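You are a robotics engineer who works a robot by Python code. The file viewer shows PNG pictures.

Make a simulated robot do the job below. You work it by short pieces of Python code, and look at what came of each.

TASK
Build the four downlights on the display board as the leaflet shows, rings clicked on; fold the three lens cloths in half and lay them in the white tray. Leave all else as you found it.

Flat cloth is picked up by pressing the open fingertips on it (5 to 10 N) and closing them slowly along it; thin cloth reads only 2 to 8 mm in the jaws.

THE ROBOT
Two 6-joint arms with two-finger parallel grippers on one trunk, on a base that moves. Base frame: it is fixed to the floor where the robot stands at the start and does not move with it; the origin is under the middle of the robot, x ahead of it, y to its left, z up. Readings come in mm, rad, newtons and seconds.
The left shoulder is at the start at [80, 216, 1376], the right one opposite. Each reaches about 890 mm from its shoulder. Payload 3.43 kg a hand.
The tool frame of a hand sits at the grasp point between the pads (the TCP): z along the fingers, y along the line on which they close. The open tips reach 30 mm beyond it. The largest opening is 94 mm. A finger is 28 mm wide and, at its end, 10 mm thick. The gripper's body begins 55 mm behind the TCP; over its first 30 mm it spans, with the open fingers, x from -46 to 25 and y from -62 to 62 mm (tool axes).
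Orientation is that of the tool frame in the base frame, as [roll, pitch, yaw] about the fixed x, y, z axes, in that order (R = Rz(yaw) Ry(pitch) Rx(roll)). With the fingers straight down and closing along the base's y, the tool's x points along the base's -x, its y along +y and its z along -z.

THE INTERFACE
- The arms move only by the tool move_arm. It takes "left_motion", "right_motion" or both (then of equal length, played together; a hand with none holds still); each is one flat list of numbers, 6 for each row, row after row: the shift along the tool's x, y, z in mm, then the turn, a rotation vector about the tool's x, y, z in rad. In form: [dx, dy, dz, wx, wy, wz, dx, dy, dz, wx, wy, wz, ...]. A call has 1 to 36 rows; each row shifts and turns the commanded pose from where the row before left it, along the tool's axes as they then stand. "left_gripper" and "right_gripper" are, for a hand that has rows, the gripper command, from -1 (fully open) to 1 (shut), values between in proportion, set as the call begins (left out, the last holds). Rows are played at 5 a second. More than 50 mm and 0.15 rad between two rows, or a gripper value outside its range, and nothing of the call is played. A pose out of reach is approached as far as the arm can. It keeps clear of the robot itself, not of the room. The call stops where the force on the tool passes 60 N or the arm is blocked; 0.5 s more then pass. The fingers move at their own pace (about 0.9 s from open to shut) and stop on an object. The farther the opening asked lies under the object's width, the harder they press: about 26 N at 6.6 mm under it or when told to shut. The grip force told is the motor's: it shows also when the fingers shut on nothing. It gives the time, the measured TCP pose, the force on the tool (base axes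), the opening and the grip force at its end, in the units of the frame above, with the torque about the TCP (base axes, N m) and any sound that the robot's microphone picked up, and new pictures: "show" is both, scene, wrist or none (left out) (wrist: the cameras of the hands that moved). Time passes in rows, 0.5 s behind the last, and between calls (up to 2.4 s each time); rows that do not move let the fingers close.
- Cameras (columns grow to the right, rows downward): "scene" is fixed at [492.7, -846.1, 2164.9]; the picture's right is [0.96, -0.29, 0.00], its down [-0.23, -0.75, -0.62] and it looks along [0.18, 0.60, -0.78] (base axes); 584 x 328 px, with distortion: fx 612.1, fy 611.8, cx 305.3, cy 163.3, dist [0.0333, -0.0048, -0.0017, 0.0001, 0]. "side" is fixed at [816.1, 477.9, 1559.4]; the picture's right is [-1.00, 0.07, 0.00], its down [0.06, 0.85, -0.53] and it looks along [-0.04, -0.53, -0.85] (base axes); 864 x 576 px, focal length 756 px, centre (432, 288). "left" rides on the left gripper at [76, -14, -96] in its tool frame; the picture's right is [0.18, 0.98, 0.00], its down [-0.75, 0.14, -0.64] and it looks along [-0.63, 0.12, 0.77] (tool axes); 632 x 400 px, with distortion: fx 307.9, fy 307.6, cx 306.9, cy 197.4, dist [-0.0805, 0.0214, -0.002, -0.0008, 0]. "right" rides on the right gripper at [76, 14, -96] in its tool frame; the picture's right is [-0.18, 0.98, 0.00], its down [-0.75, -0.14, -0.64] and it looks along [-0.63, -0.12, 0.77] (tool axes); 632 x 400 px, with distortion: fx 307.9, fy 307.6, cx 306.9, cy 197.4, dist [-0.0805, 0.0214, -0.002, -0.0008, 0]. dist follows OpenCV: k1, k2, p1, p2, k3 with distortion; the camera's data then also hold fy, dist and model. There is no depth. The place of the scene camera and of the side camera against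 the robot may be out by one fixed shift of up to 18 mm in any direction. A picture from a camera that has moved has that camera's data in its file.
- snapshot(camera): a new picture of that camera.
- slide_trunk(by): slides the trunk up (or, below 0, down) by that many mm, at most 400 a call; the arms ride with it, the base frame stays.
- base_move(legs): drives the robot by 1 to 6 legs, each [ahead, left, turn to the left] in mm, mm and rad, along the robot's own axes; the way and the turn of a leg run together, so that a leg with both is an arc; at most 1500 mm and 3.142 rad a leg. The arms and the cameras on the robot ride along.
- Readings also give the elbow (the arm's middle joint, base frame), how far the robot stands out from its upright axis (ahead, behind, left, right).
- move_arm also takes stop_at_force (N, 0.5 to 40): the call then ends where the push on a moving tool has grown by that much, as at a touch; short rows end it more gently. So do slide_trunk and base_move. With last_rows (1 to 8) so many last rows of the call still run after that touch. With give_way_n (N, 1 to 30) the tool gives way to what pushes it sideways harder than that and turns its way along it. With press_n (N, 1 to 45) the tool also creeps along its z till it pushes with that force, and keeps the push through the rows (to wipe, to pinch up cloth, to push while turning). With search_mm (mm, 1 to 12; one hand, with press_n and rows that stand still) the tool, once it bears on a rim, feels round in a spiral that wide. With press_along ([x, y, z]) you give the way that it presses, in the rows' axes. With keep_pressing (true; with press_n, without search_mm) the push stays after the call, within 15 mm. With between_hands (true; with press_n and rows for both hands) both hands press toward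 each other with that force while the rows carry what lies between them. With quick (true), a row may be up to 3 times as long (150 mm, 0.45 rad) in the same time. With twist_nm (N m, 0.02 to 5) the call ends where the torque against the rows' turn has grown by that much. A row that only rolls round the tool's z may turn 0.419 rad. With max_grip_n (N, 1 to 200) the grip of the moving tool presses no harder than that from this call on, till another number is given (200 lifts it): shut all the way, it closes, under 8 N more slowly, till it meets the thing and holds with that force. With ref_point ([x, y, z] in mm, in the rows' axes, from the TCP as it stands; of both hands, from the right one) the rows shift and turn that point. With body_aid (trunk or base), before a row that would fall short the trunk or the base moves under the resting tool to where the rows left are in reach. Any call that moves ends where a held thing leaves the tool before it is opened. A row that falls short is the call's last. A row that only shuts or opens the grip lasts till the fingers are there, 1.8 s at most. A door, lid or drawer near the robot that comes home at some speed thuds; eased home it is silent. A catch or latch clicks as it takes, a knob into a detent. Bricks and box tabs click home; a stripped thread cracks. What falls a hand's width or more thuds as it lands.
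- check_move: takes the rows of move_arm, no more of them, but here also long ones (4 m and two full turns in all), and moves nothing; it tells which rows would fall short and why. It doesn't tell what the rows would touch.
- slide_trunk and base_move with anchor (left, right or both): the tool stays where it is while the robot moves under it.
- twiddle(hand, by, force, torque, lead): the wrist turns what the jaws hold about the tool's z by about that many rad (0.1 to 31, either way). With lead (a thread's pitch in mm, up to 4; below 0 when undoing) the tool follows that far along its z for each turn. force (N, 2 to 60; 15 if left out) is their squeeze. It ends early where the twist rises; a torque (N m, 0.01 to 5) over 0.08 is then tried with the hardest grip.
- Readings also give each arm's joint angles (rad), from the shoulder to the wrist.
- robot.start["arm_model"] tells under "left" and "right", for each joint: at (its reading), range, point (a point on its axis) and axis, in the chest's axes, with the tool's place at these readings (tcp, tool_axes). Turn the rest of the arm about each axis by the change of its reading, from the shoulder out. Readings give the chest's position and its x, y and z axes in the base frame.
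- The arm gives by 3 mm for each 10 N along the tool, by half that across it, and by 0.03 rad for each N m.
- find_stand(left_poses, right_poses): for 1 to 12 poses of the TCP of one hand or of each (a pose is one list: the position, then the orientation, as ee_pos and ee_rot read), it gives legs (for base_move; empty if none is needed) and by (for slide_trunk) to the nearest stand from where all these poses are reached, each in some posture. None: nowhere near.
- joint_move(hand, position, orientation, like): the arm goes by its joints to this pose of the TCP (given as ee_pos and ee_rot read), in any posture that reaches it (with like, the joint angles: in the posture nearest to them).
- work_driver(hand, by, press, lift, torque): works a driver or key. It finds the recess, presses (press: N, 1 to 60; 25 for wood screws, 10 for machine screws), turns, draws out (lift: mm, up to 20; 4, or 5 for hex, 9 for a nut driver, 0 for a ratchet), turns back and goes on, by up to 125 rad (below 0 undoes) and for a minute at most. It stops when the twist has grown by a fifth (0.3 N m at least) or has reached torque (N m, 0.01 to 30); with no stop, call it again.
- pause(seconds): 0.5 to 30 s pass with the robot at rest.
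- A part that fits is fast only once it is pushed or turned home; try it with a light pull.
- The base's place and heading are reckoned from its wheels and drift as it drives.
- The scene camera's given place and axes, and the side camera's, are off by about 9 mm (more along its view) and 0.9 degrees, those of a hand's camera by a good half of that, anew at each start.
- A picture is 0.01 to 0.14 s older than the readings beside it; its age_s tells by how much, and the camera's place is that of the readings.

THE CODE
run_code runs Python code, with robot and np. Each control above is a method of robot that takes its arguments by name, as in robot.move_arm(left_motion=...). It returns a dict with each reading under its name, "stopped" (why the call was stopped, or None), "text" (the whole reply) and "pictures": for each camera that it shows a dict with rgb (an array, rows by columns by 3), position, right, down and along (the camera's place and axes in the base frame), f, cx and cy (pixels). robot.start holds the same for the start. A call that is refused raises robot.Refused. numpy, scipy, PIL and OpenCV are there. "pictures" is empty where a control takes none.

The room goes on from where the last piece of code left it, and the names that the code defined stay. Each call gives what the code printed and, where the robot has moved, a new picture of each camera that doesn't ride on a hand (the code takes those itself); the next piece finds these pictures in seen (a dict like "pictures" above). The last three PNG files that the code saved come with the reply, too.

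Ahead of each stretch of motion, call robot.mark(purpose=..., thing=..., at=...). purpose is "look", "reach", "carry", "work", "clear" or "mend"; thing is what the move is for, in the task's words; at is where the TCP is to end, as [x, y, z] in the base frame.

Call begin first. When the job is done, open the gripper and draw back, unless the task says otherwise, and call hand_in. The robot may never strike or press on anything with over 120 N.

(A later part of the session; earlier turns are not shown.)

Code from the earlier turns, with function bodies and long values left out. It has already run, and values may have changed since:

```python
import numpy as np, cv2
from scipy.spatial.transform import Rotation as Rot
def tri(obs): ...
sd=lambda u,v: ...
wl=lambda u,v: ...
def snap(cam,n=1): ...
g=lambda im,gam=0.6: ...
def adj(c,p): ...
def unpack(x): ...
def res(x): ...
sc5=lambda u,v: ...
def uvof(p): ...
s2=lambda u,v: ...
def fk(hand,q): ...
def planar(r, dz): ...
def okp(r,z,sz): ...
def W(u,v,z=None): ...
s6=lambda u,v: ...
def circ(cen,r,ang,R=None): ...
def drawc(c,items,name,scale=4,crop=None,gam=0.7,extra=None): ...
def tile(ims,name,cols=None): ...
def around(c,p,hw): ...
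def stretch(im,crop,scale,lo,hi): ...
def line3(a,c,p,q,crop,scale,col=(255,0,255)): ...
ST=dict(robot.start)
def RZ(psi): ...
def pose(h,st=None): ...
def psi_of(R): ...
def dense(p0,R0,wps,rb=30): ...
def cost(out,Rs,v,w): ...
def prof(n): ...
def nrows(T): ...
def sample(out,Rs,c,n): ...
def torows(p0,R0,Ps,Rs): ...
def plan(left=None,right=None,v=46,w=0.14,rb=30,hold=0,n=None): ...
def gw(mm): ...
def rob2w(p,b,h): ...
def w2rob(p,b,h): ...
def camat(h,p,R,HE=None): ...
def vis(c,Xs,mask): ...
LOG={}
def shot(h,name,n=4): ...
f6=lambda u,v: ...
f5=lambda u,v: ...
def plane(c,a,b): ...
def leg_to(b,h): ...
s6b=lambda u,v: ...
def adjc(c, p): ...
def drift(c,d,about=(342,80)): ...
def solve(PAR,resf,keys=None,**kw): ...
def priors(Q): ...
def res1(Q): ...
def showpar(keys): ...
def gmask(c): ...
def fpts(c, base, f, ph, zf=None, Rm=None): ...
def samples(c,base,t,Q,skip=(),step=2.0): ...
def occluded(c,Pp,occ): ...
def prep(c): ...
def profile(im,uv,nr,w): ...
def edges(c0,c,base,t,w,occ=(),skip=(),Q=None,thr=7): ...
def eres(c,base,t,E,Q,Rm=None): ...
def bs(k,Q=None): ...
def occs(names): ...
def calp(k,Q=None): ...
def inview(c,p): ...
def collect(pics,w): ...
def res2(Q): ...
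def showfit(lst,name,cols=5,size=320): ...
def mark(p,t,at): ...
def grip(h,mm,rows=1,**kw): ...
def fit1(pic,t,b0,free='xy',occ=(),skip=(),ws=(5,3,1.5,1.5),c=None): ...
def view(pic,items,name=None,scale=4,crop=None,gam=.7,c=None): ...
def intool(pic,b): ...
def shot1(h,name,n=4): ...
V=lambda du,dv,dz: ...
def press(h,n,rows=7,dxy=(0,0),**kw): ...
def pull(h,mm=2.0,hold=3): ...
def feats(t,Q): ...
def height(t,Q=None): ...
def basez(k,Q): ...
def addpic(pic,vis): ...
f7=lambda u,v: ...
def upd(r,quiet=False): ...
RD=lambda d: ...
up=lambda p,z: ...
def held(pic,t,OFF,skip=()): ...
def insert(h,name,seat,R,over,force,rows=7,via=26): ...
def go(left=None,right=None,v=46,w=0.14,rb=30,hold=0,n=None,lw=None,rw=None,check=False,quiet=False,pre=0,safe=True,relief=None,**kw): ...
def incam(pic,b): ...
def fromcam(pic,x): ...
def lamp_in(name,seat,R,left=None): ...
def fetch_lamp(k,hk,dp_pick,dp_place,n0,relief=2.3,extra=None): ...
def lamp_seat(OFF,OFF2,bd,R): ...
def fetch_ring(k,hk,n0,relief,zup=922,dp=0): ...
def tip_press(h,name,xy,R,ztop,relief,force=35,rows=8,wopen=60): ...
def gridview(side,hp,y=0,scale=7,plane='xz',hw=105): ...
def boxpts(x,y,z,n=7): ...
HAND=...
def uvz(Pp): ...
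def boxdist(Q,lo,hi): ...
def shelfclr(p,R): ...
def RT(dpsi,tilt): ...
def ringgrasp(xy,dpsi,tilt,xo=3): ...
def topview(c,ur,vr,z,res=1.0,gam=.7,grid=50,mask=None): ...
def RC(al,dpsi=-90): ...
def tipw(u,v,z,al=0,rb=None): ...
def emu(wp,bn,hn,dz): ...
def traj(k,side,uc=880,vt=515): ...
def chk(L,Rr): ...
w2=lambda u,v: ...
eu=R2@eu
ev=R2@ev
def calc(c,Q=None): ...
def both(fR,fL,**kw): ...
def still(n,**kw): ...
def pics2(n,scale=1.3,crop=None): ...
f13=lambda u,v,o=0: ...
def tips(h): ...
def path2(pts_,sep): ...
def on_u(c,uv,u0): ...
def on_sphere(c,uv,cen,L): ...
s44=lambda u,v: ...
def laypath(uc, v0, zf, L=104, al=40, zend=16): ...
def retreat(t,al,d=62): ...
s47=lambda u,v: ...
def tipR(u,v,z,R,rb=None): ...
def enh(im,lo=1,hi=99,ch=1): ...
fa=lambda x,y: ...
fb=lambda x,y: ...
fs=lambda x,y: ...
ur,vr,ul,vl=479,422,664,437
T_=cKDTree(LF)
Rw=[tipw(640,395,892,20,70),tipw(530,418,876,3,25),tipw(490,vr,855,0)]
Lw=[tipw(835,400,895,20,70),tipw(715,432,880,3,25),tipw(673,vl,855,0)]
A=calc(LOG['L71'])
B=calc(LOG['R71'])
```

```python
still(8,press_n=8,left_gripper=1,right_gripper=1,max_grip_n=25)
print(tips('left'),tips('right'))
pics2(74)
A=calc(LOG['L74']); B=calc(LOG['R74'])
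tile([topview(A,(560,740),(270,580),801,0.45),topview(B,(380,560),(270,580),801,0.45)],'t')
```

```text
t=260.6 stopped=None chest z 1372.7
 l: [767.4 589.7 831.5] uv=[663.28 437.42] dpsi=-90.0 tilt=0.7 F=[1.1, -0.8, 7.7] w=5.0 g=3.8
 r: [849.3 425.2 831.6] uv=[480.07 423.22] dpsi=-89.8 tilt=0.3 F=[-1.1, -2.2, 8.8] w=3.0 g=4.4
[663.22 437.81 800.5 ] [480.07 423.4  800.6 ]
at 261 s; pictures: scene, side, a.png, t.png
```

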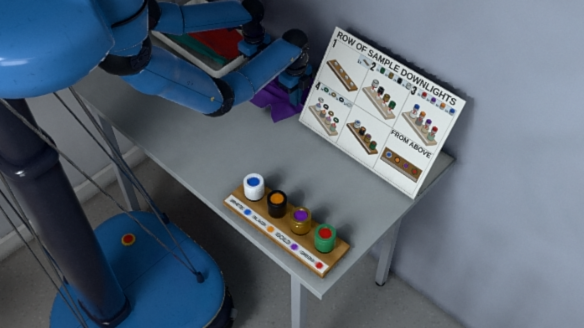

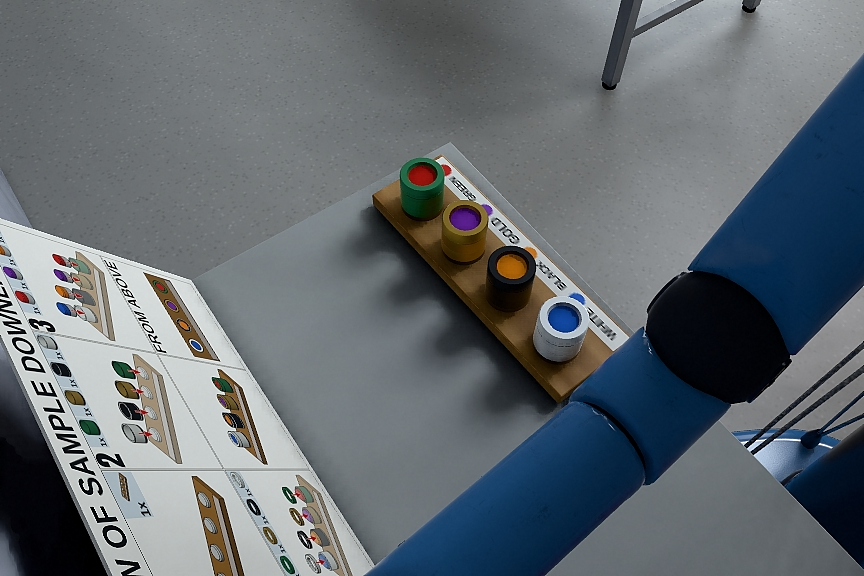

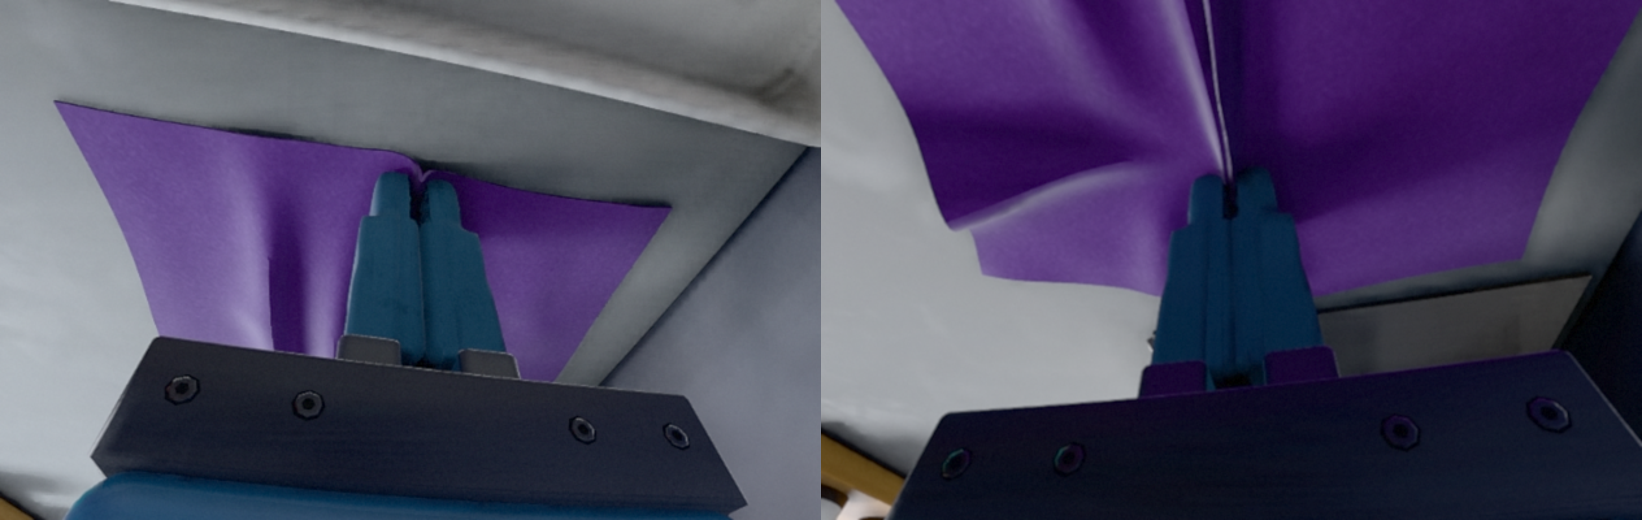

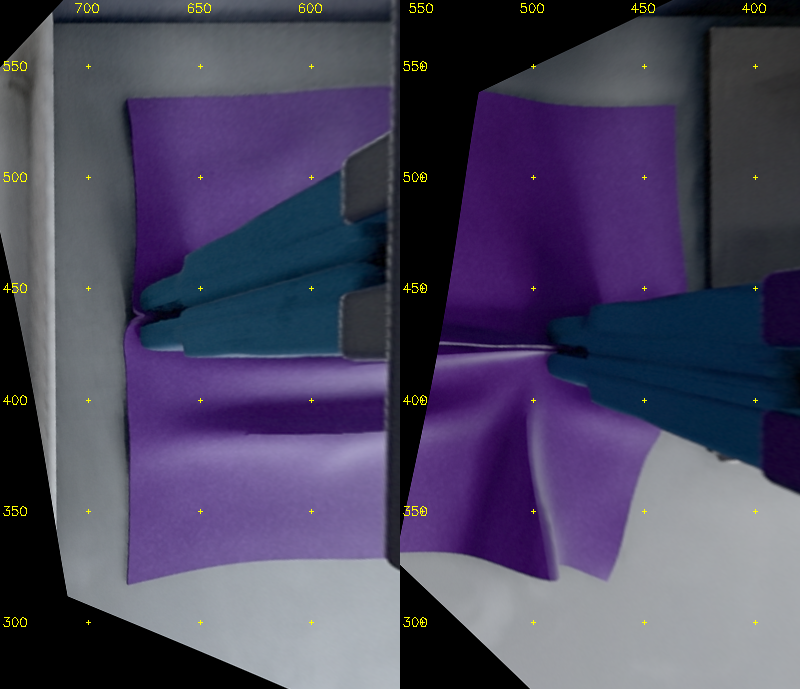

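```python
mark('carry','purple lens cloth',tipw(990,400,835,40)[0])
both([tipw(481,424,843)],[tipw(664.5,436,843)],v=14,pre=2,relief={'left':2,'right':2},lw=0,rw=0,max_grip_n=200)
print(tips('left'),tips('right'))
pics2(75)
A=calc(LOG['L75']); B=calc(LOG['R75'])
tile([topview(A,(560,740),(270,580),801,0.45),topview(B,(380,560),(270,580),801,0.45)],'t')
sc=shot1('scene','C75',8); drawc(sc,[],'c',9,(215,35,330,135))
```

```text
t=262.2 stopped=None chest z 1372.6
 l: [765.5 590.2 871.5] uv=[664.69 436.05] dpsi=-90.0 tilt=0.2 F=[1.0, -2.1, 2.3] w=2.3 g=26.3
 r: [850.3 426.4 872.2] uv=[480.59 424.7 ] dpsi=-90.3 tilt=0.5 F=[0.9, -0.8, 0.1] w=3.0 g=4.3
[664.69 435.94 840.5 ] [480.37 424.59 841.2 ]
at 262 s; pictures: scene, side, a.png, t.png, c.png
```

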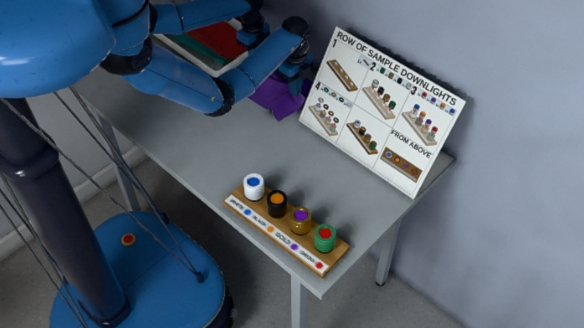

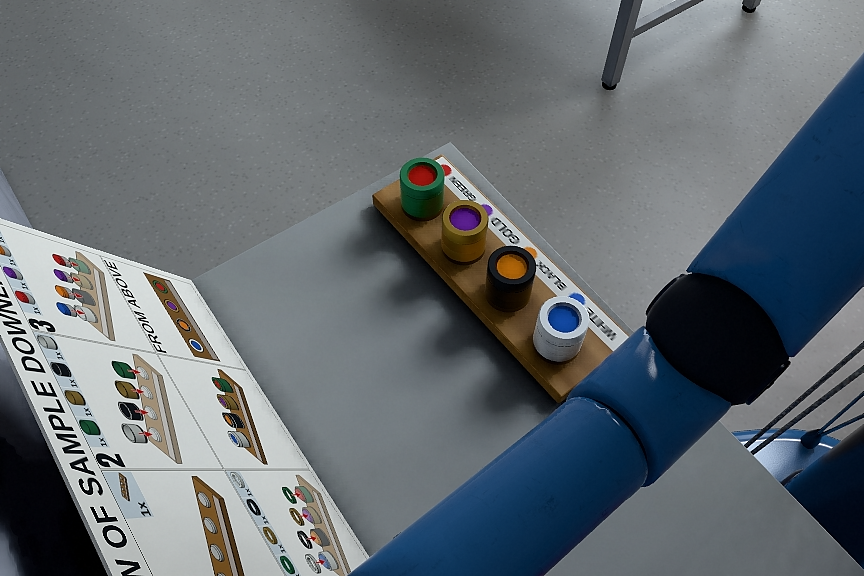

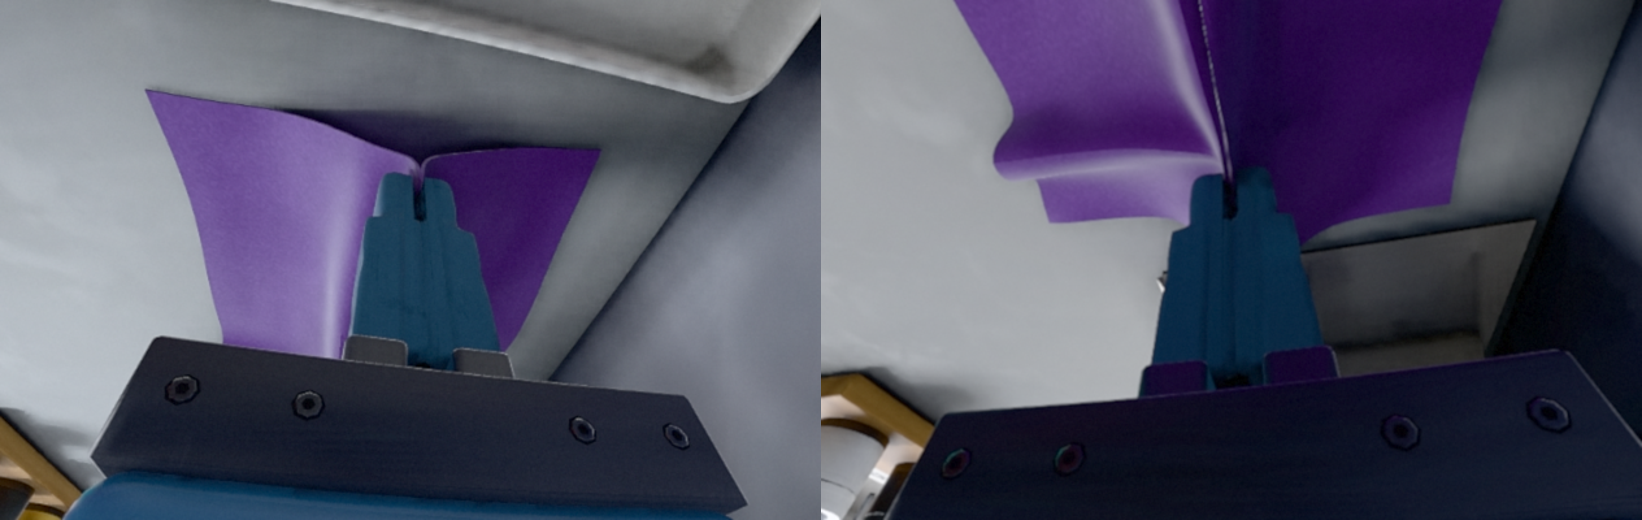

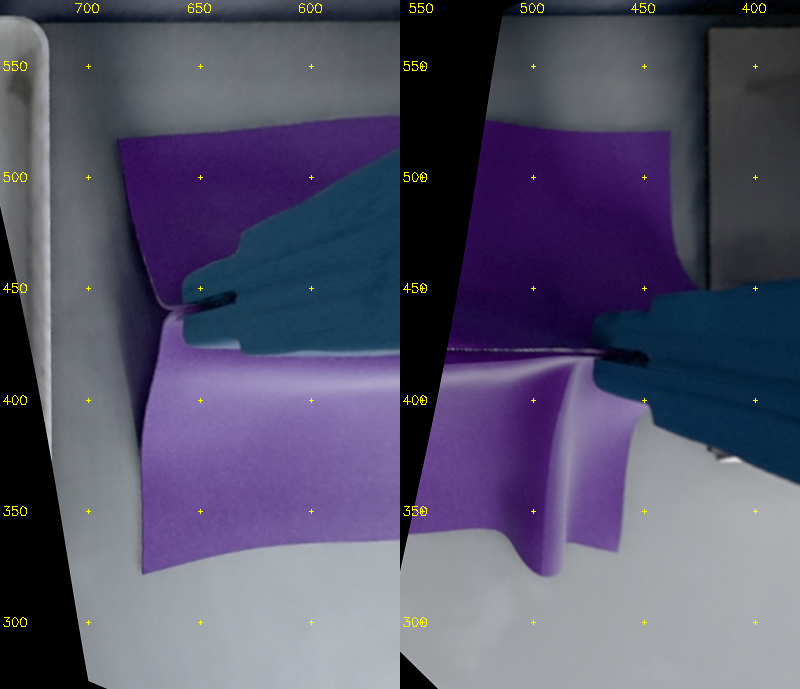

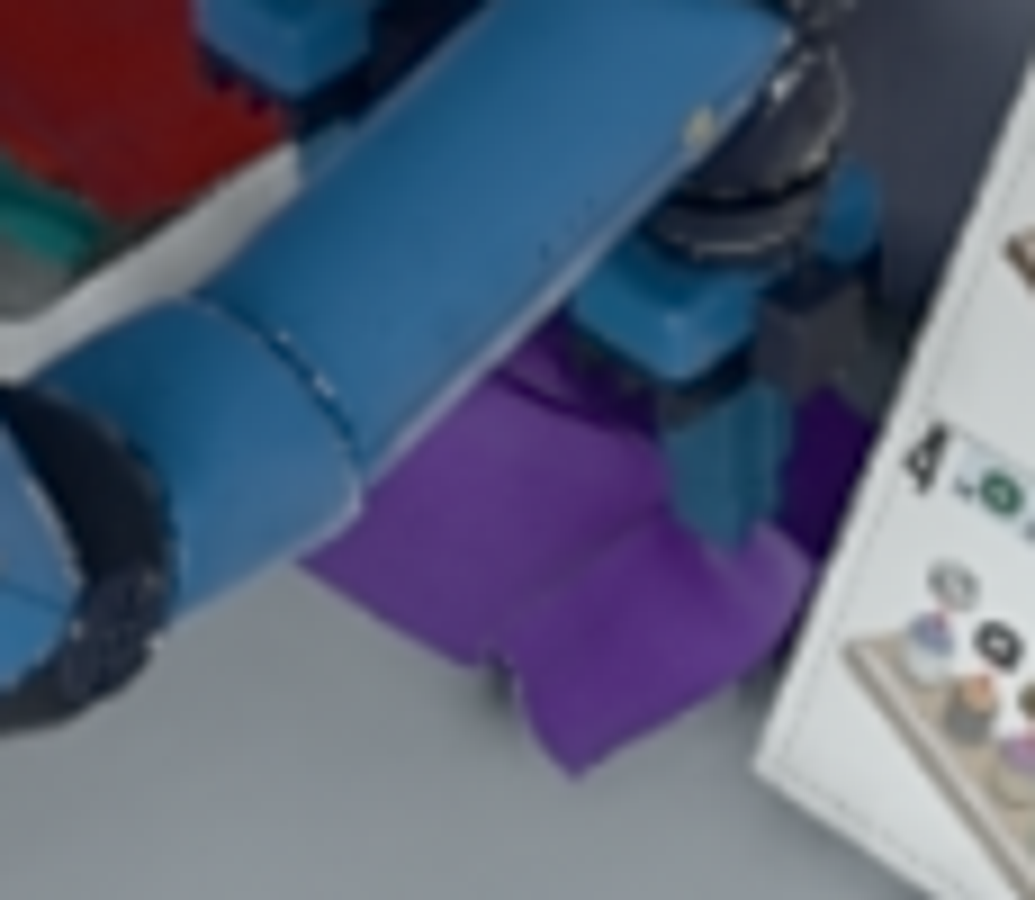

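```python
mark('mend','purple lens cloth',tipw(685,432,801)[0])
both([tipw(502,424,828,0,10),tipw(503,424,804.5)],[tipw(686,436.5,828,0,10),tipw(687,437,804.5)],v=13)
still(5,press_n=7)
print(tips('left'),tips('right'))
still(4,press_n=7,left_gripper=gw(54),right_gripper=gw(54))
print(tips('left'),tips('right'))
pics2(76)
A=calc(LOG['L76']); B=calc(LOG['R76'])
tile([topview(A,(580,760),(270,580),801,0.45),topview(B,(400,580),(270,580),801,0.45)],'t')
```

```text
t=264.0 stopped=None chest z 1372.7
 l: [754.1 610.  835.7] uv=[687.53 436.43] dpsi=-90.0 tilt=0.1 F=[1.1, -1.6, 0.7] w=2.3 g=25.9
 r: [838.3 446.3 838.9] uv=[503.82 424.62] dpsi=-89.9 tilt=0.3 F=[0.2, -0.4, 7.1] w=3.0 g=4.5
t=265.6 stopped=None chest z 1372.8
 l: [754.  609.4 831.6] uv=[687.07 436.04] dpsi=-90.0 tilt=0.1 F=[0.0, -0.6, 6.9] w=2.3 g=25.8
 r: [838.3 446.4 838.5] uv=[503.91 424.67] dpsi=-89.9 tilt=0.4 F=[0.4, 0.6, 7.8] w=3.0 g=4.4
[687.   435.99 800.6 ] [503.97 424.91 807.5 ]
t=267.4 stopped=None chest z 1372.8
 l: [754.5 609.2 831.4] uv=[686.64 436.36] dpsi=-90.0 tilt=0.1 F=[-1.6, -2.2, 7.9] w=53.1 g=0.0
 r: [837.4 445.  831.9] uv=[503.17 423.18] dpsi=-89.9 tilt=0.4 F=[1.1, -3.0, 4.4] w=54.1 g=0.4
[686.7  436.32 800.4 ] [503.33 423.29 800.9 ]
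at 268 s; pictures: scene, side, a.png, t.png
```

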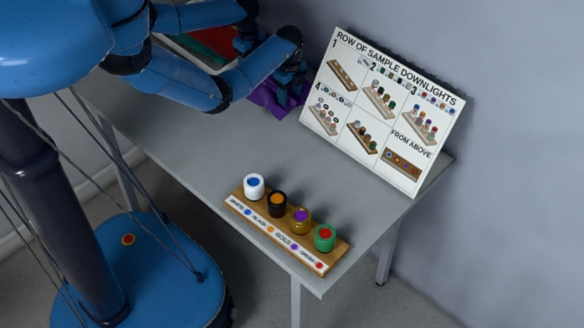

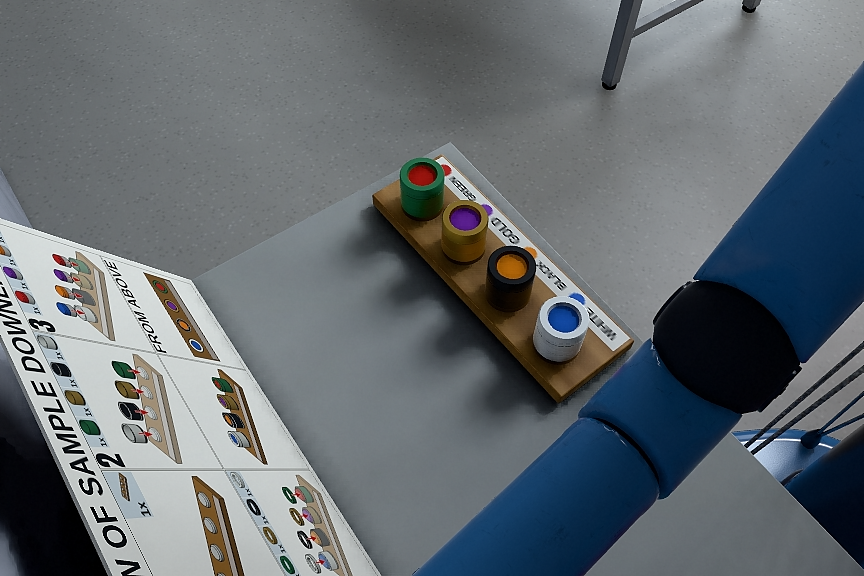

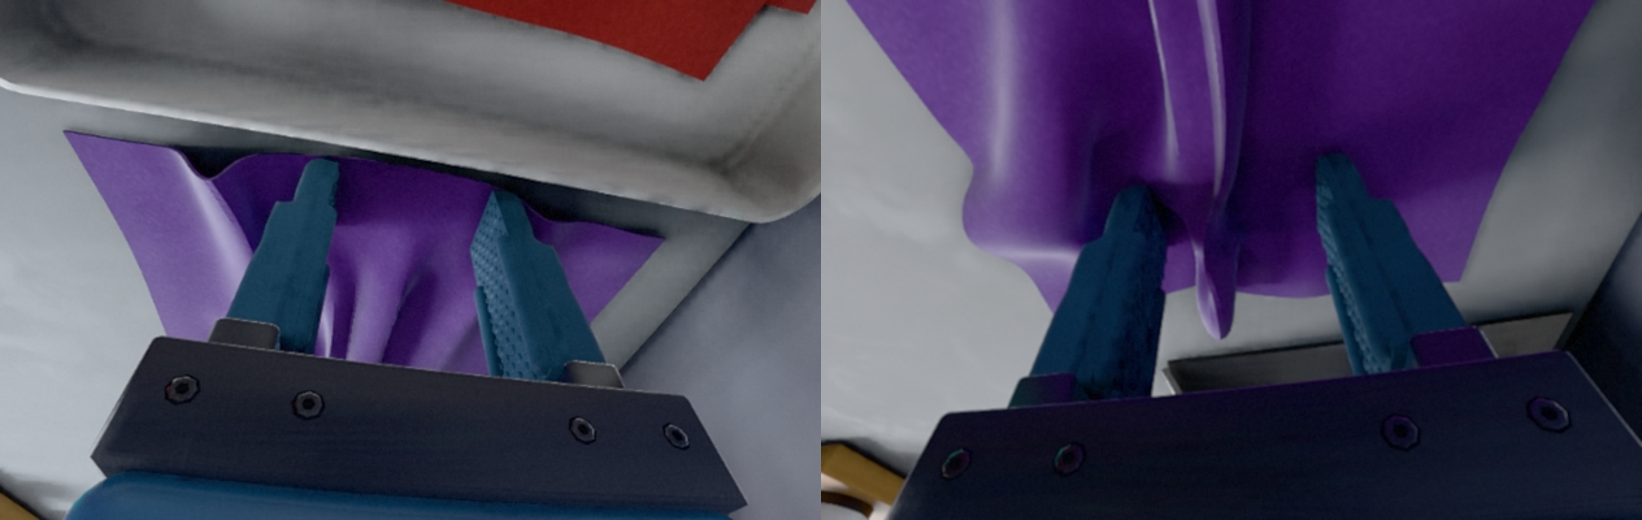

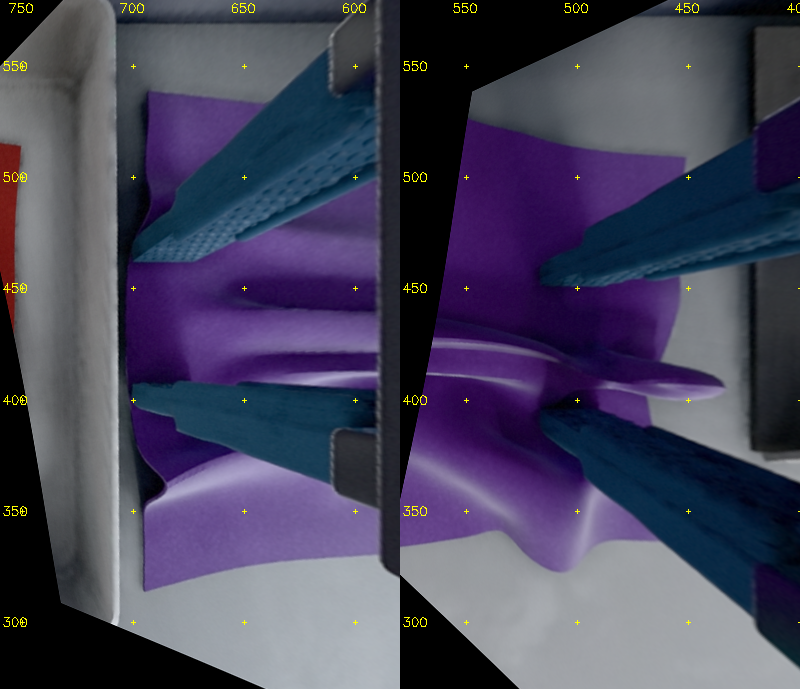

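```python
both([tipw(502,423,835,0,12),tipw(492,422,862)],[tipw(686,436,835,0,12),tipw(684,432,862)],v=16,relief={'left':2,'right':2},pre=1)
print(tips('left'),tips('right'))
a=shot1('left','L77',6); b=shot1('right','R77',6); sc=shot1('scene','C77',8)
tile([drawc(a,[],None,1.3,None,.7),drawc(b,[],None,1.3,None,.7)],'a')
A=calc(LOG['L77']); B=calc(LOG['R77'])
tile([topview(A,(520,760),(270,580),801,0.45),topview(B,(400,600),(270,580),801,0.45)],'t')
drawc(sc,[],'c',9,(215,35,330,135))
```

```text
t=269.5 stopped=None chest z 1372.6
 l: [752.2 605.6 891.6] uv=[684.73 432.54] dpsi=-90.0 tilt=0.2 F=[1.0, 0.9, -0.7] w=54.1 g=0.2
 r: [842.8 435.6 892.8] uv=[492.33 422.99] dpsi=-90.0 tilt=0.3 F=[-0.2, 1.8, 0.5] w=54.1 g=0.1
[684.79 432.43 860.6 ] [492.33 422.81 861.8 ]
at 269 s; pictures: scene, side, a.png, t.png, c.png
```

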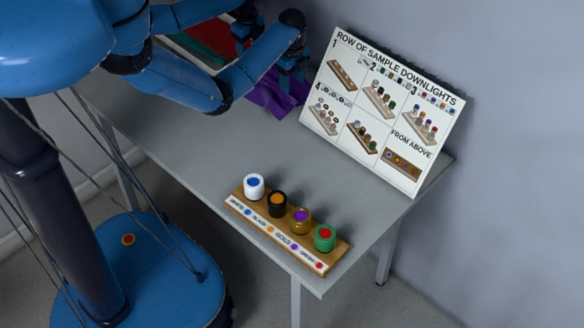

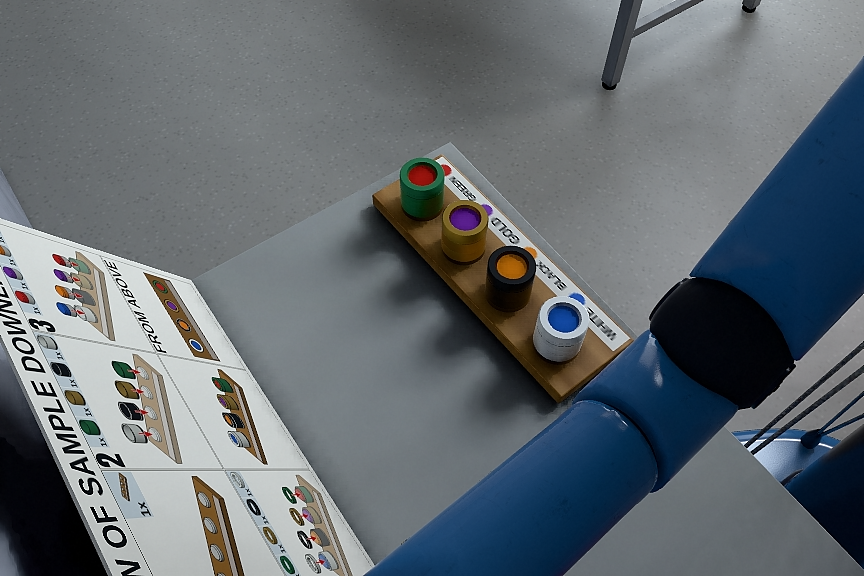

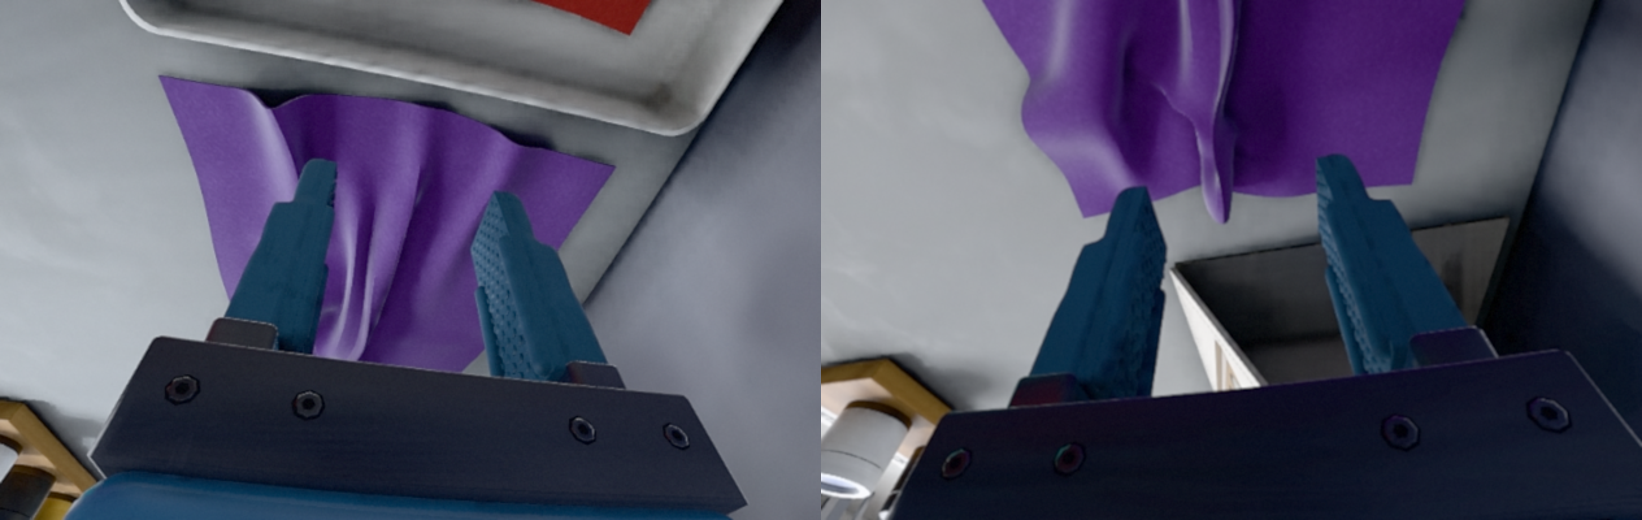

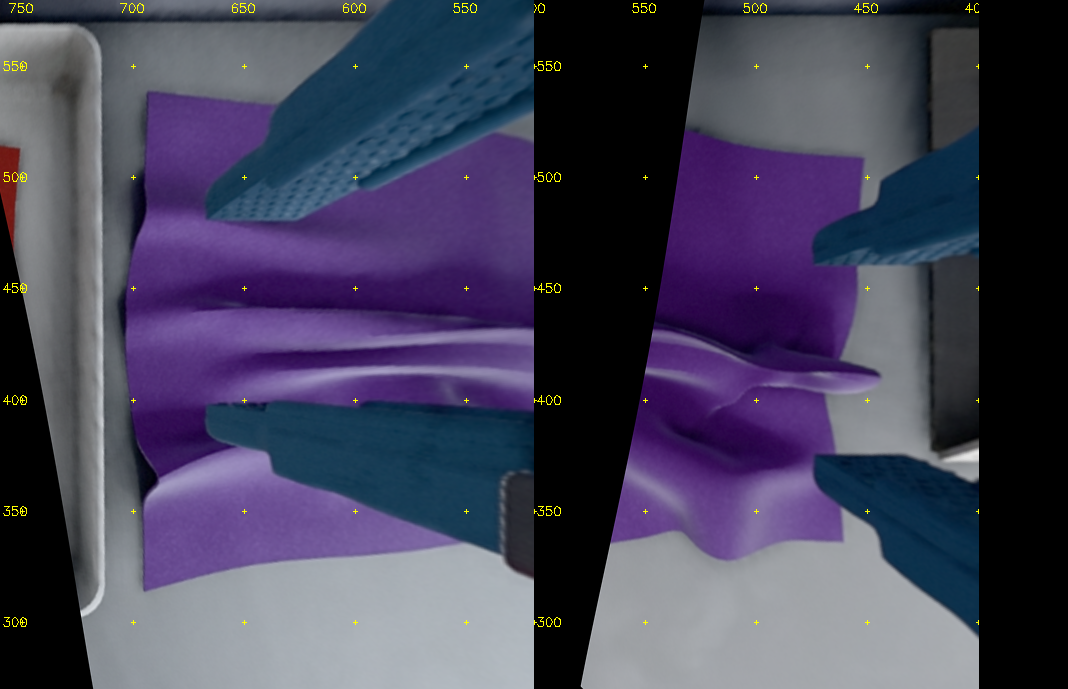

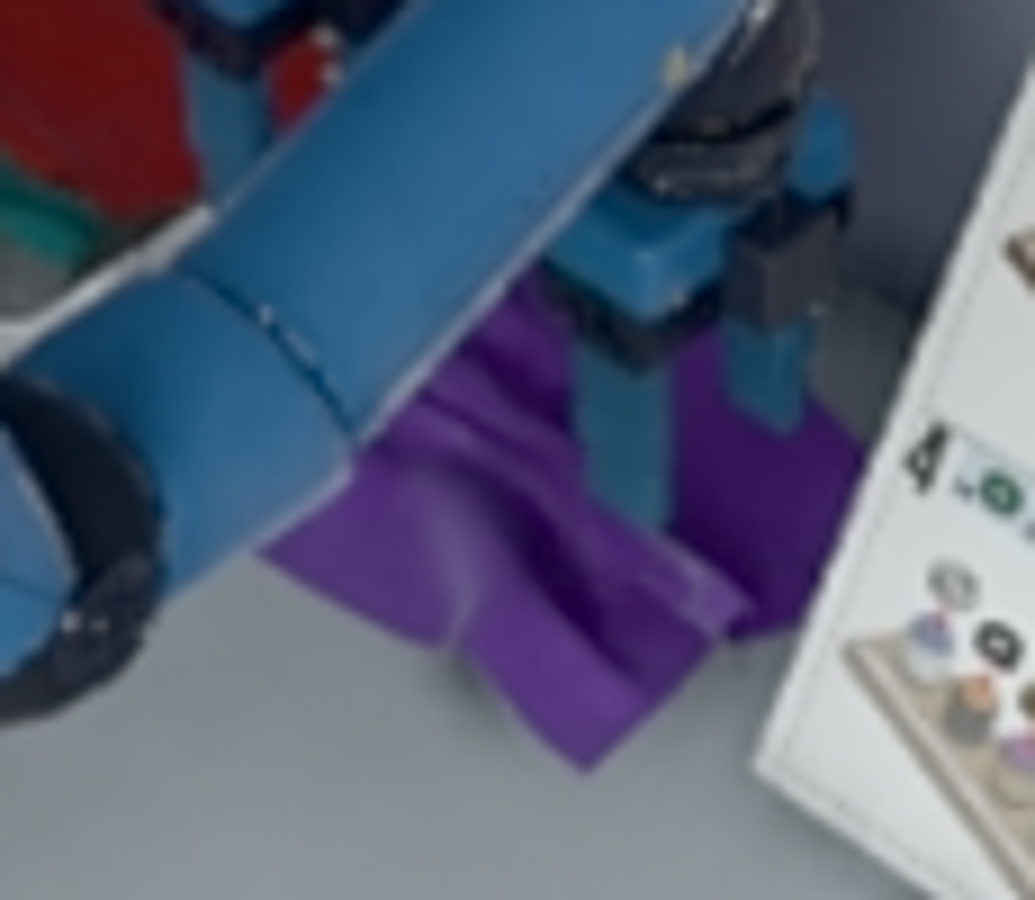

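```python
mark('mend','purple lens cloth',tipw(683,221,801)[0])
Rw=[tipw(478,355,848,0,25),tipw(476,349,806)]; Lw=[tipw(679,342,848,0,25),tipw(678,334,806)]
p0,R0=pose('right'); out,Rs=dense(p0,R0,Rw+[tipw(476,349,800),tipw(466,214,800)],30); Rs_=[r if isinstance(r,np.ndarray) else r.as_matrix() for r in Rs]
cl=min(T_.query(uvz(p+HAND@R.T))[0].min() for p,R in zip(out,Rs_)); print('leaflet clearance',cl); assert cl>10
both(Rw+[tipw(476,349,798),tipw(466,214,798)],Lw+[tipw(678,334,798),tipw(683,221,798)],check=True)
both(Rw,Lw,v=20,lw=0,rw=0)
still(6,press_n=6)
print(tips('left'),tips('right'))
pics2(78)
```

```text
leaflet clearance 27.704196229365994
{'left_motion': 7, 'right_motion': 7} every row is in reach
t=271.6 stopped=None chest z 1372.7
 l: [670.8 549.  838.2] uv=[677.96 333.63] dpsi=-90.0 tilt=0.3 F=[-0.8, -0.3, 0.6] w=0.0 g=20.9
 r: [787.6 383.4 837.4] uv=[475.89 348.82] dpsi=-90.0 tilt=0.3 F=[-1.3, -0.6, 0.7] w=0.0 g=18.6
t=272.9 stopped=None chest z 1372.8
 l: [671.2 549.2 831.5] uv=[677.93 334.08] dpsi=-90.0 tilt=0.4 F=[-1.3, 1.0, 5.7] w=0.0 g=20.7
 r: [788.  383.6 831.9] uv=[475.85 349.26] dpsi=-90.0 tilt=0.2 F=[-1.0, -0.8, 4.2] w=0.0 g=18.3
[677.8  334.25 800.5 ] [475.85 349.15 800.9 ]
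at 273 s; pictures: scene, side, a.png
```

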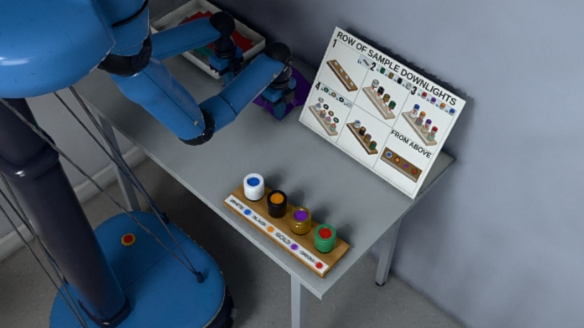

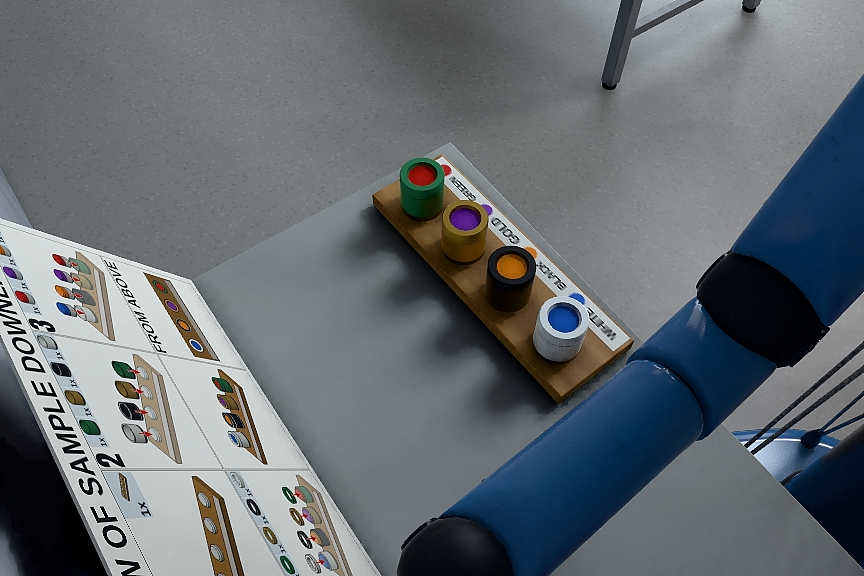

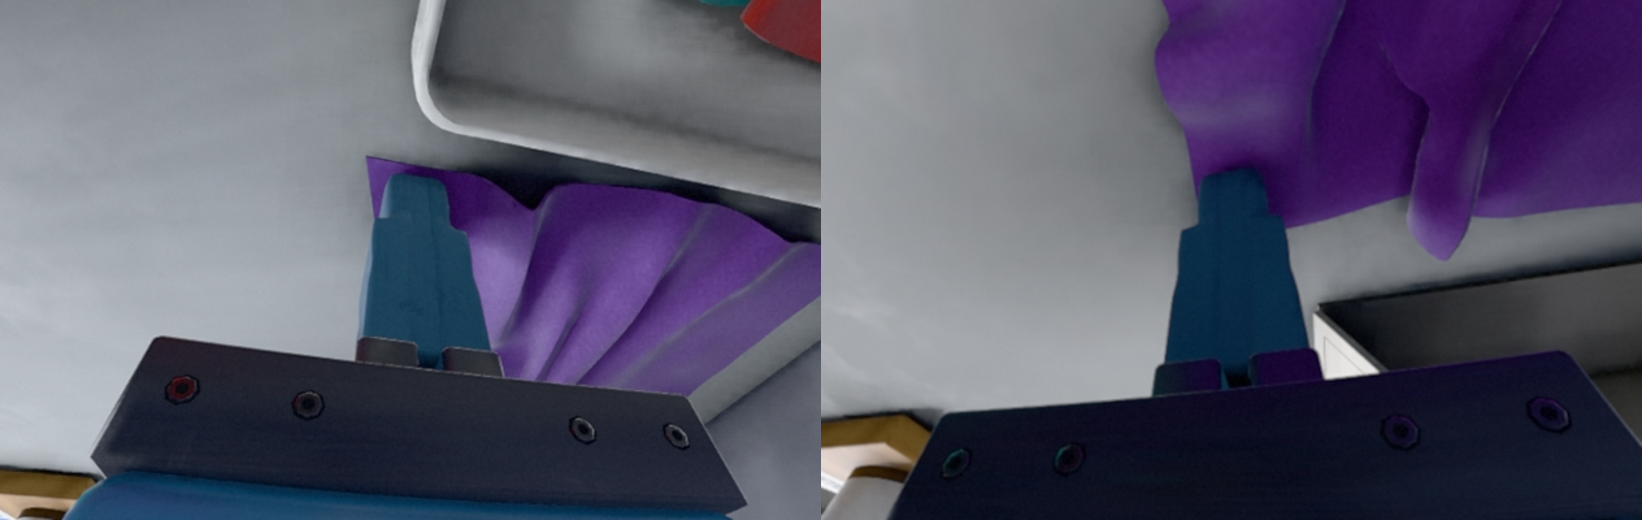

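```python
def wipe(dL,dR,n,force,pre=1):
    m={}
    s=np.linspace(0,1,n+1); s=0.5*s+0.5*(1-np.cos(np.pi*s))/2
    for h,d in(('left',dL),('right',dR)):
        R_=pose(h)[1]; rows=[0.]*6*pre
        for k in np.diff(s):
            rows+=[float(x) for x in R_.T@np.r_[k*(d[0]*eu+d[1]*ev),0]]+[0.]*3
        m[h+'_motion']=rows
    return upd(robot.move_arm(**m,press_n=force))
wipe((4,-113),(-8,-135),11,6.5)
print(tips('left'),tips('right'))
a=shot1('left','L79',6); b=shot1('right','R79',6); sc=shot1('scene','C79',8)
tile([drawc(a,[],None,1.3,None,.7),drawc(b,[],None,1.3,None,.7)],'a')
drawc(sc,[],'c',8,(190,35,330,155))
```

```text
t=275.8 stopped=None chest z 1372.7
 l: [574.3 495.7 831.5] uv=[681.78 223.45] dpsi=-90.0 tilt=0.8 F=[5.2, 1.0, 7.4] w=0.0 g=20.2
 r: [678.7 309.1 831.8] uv=[468.05 217.22] dpsi=-90.1 tilt=0.5 F=[6.0, 1.9, 8.8] w=0.0 g=18.6
[681.63 223.85 800.5 ] [468.05 217.48 800.8 ]
at 276 s; pictures: scene, side, a.png, c.png
```

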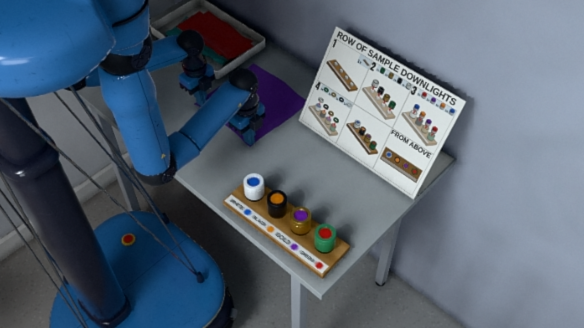

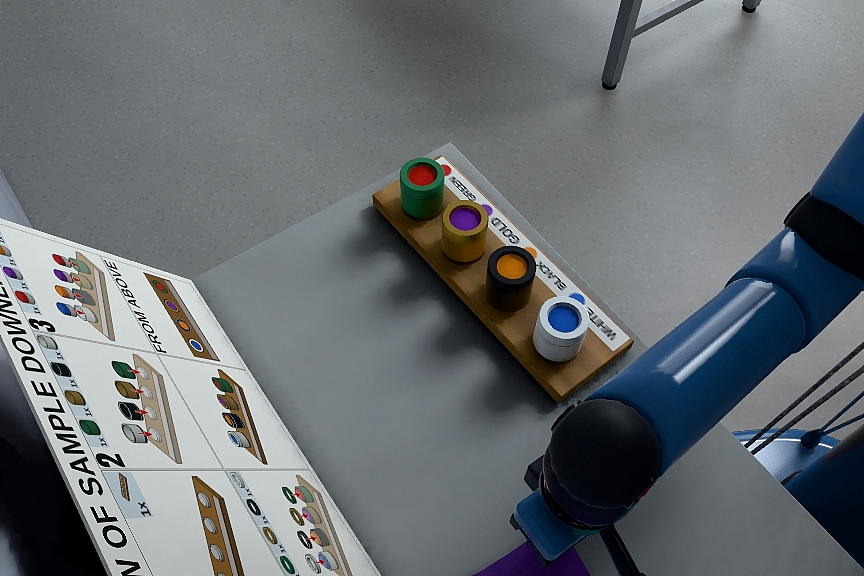

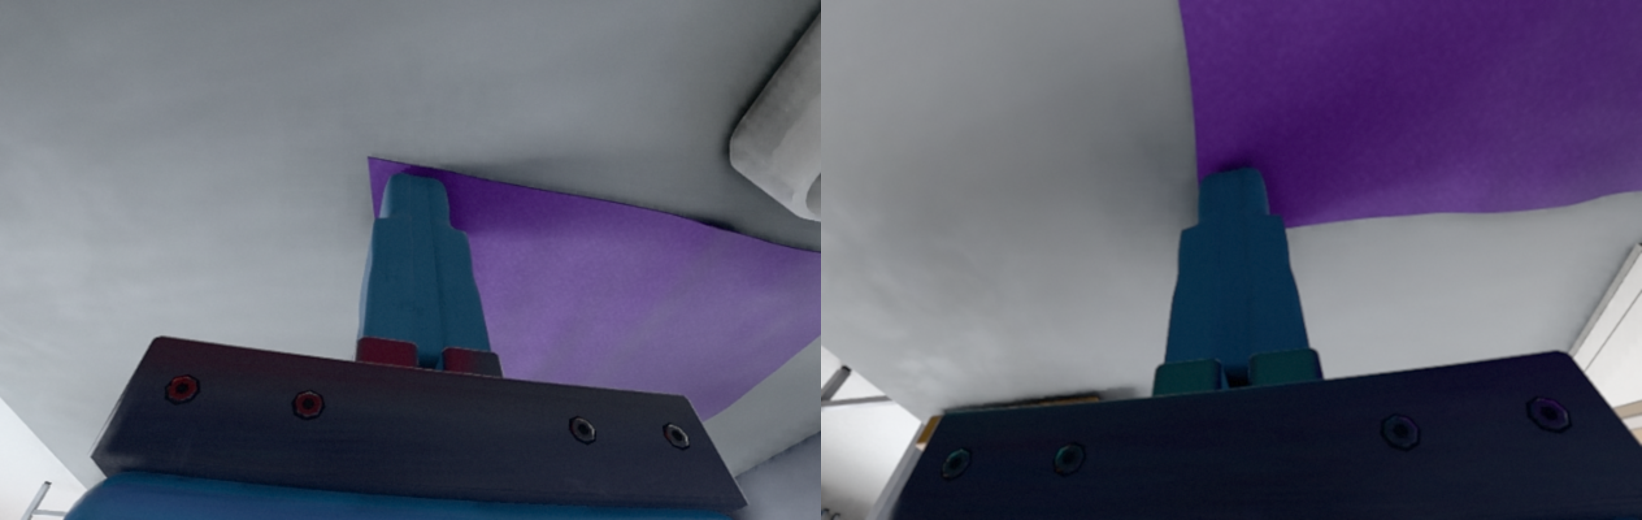

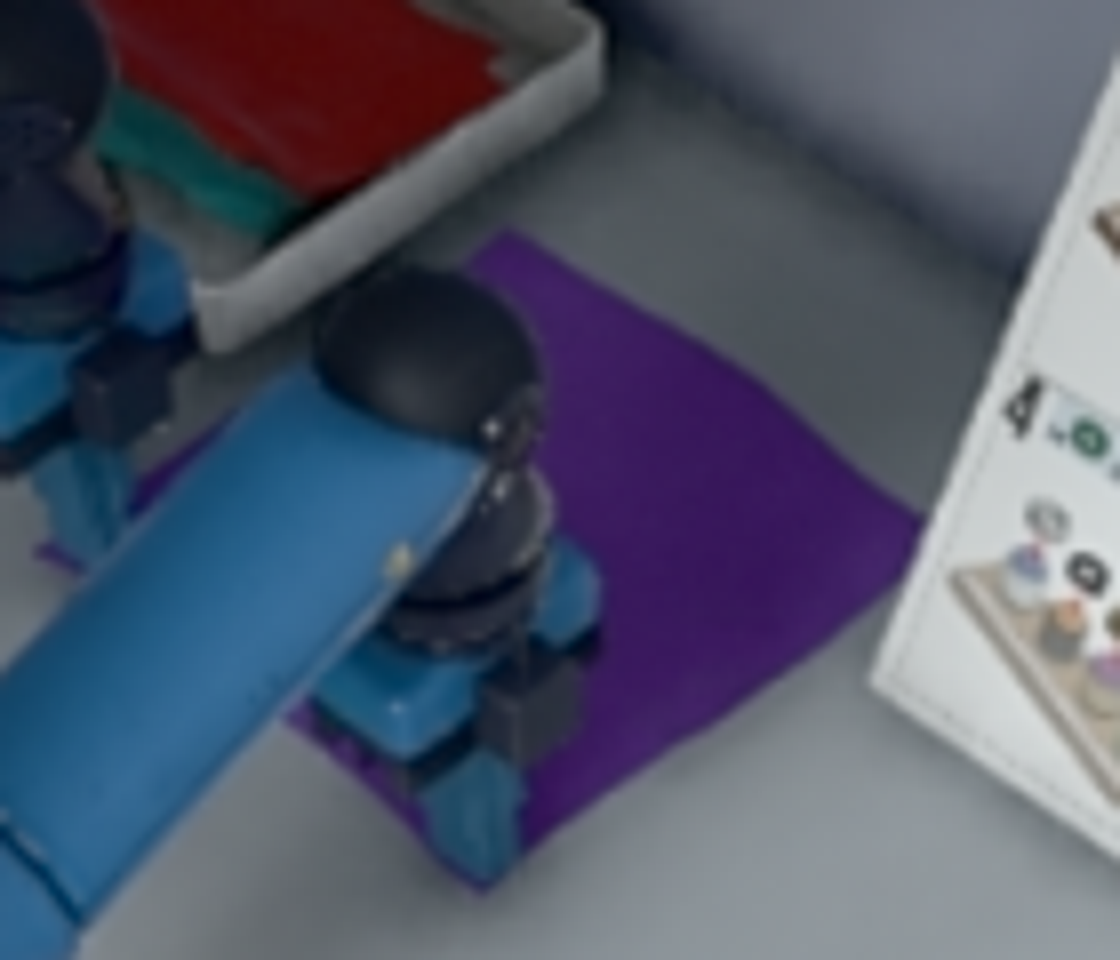

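```python
mark('reach','purple lens cloth',tipw(677,334,801)[0])
both([tipw(468,220,835,0,20),tipw(472,327,852)],[tipw(682,226,835,0,20),tipw(677,334,852)],v=26,relief={'left':3,'right':3},pre=1)
```

```text
t=277.8 stopped=None chest z 1372.6
 l: [669.3 547.2 881.6] uv=[677.19 331.42] dpsi=-90.0 tilt=1.0 F=[-0.1, 1.7, -0.4] w=0.0 g=20.8
 r: [768.6 368.  882.2] uv=[472.43 324.6 ] dpsi=-90.0 tilt=0.7 F=[-1.2, -1.6, 0.6] w=0.0 g=18.6
at 278 s; pictures: scene, side
```

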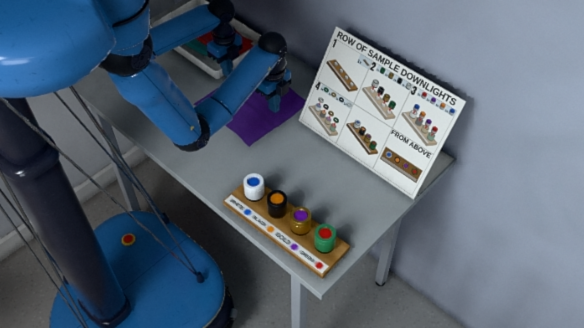

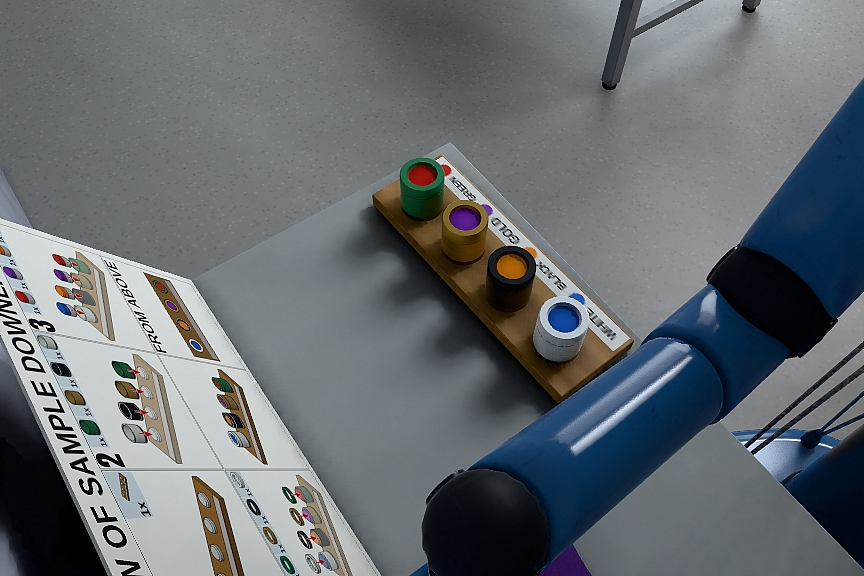

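```python
print(tips('left'),tips('right'))
pics2(80)
A=calc(LOG['L80']); B=calc(LOG['R80'])
tile([topview(A,(560,740),(180,490),801,0.45),topview(B,(400,580),(180,490),801,0.45)],'t')
```

```text
[677.25 330.87 850.6 ] [472.43 324.21 851.2 ]
at 278 s; pictures: a.png, t.png
```

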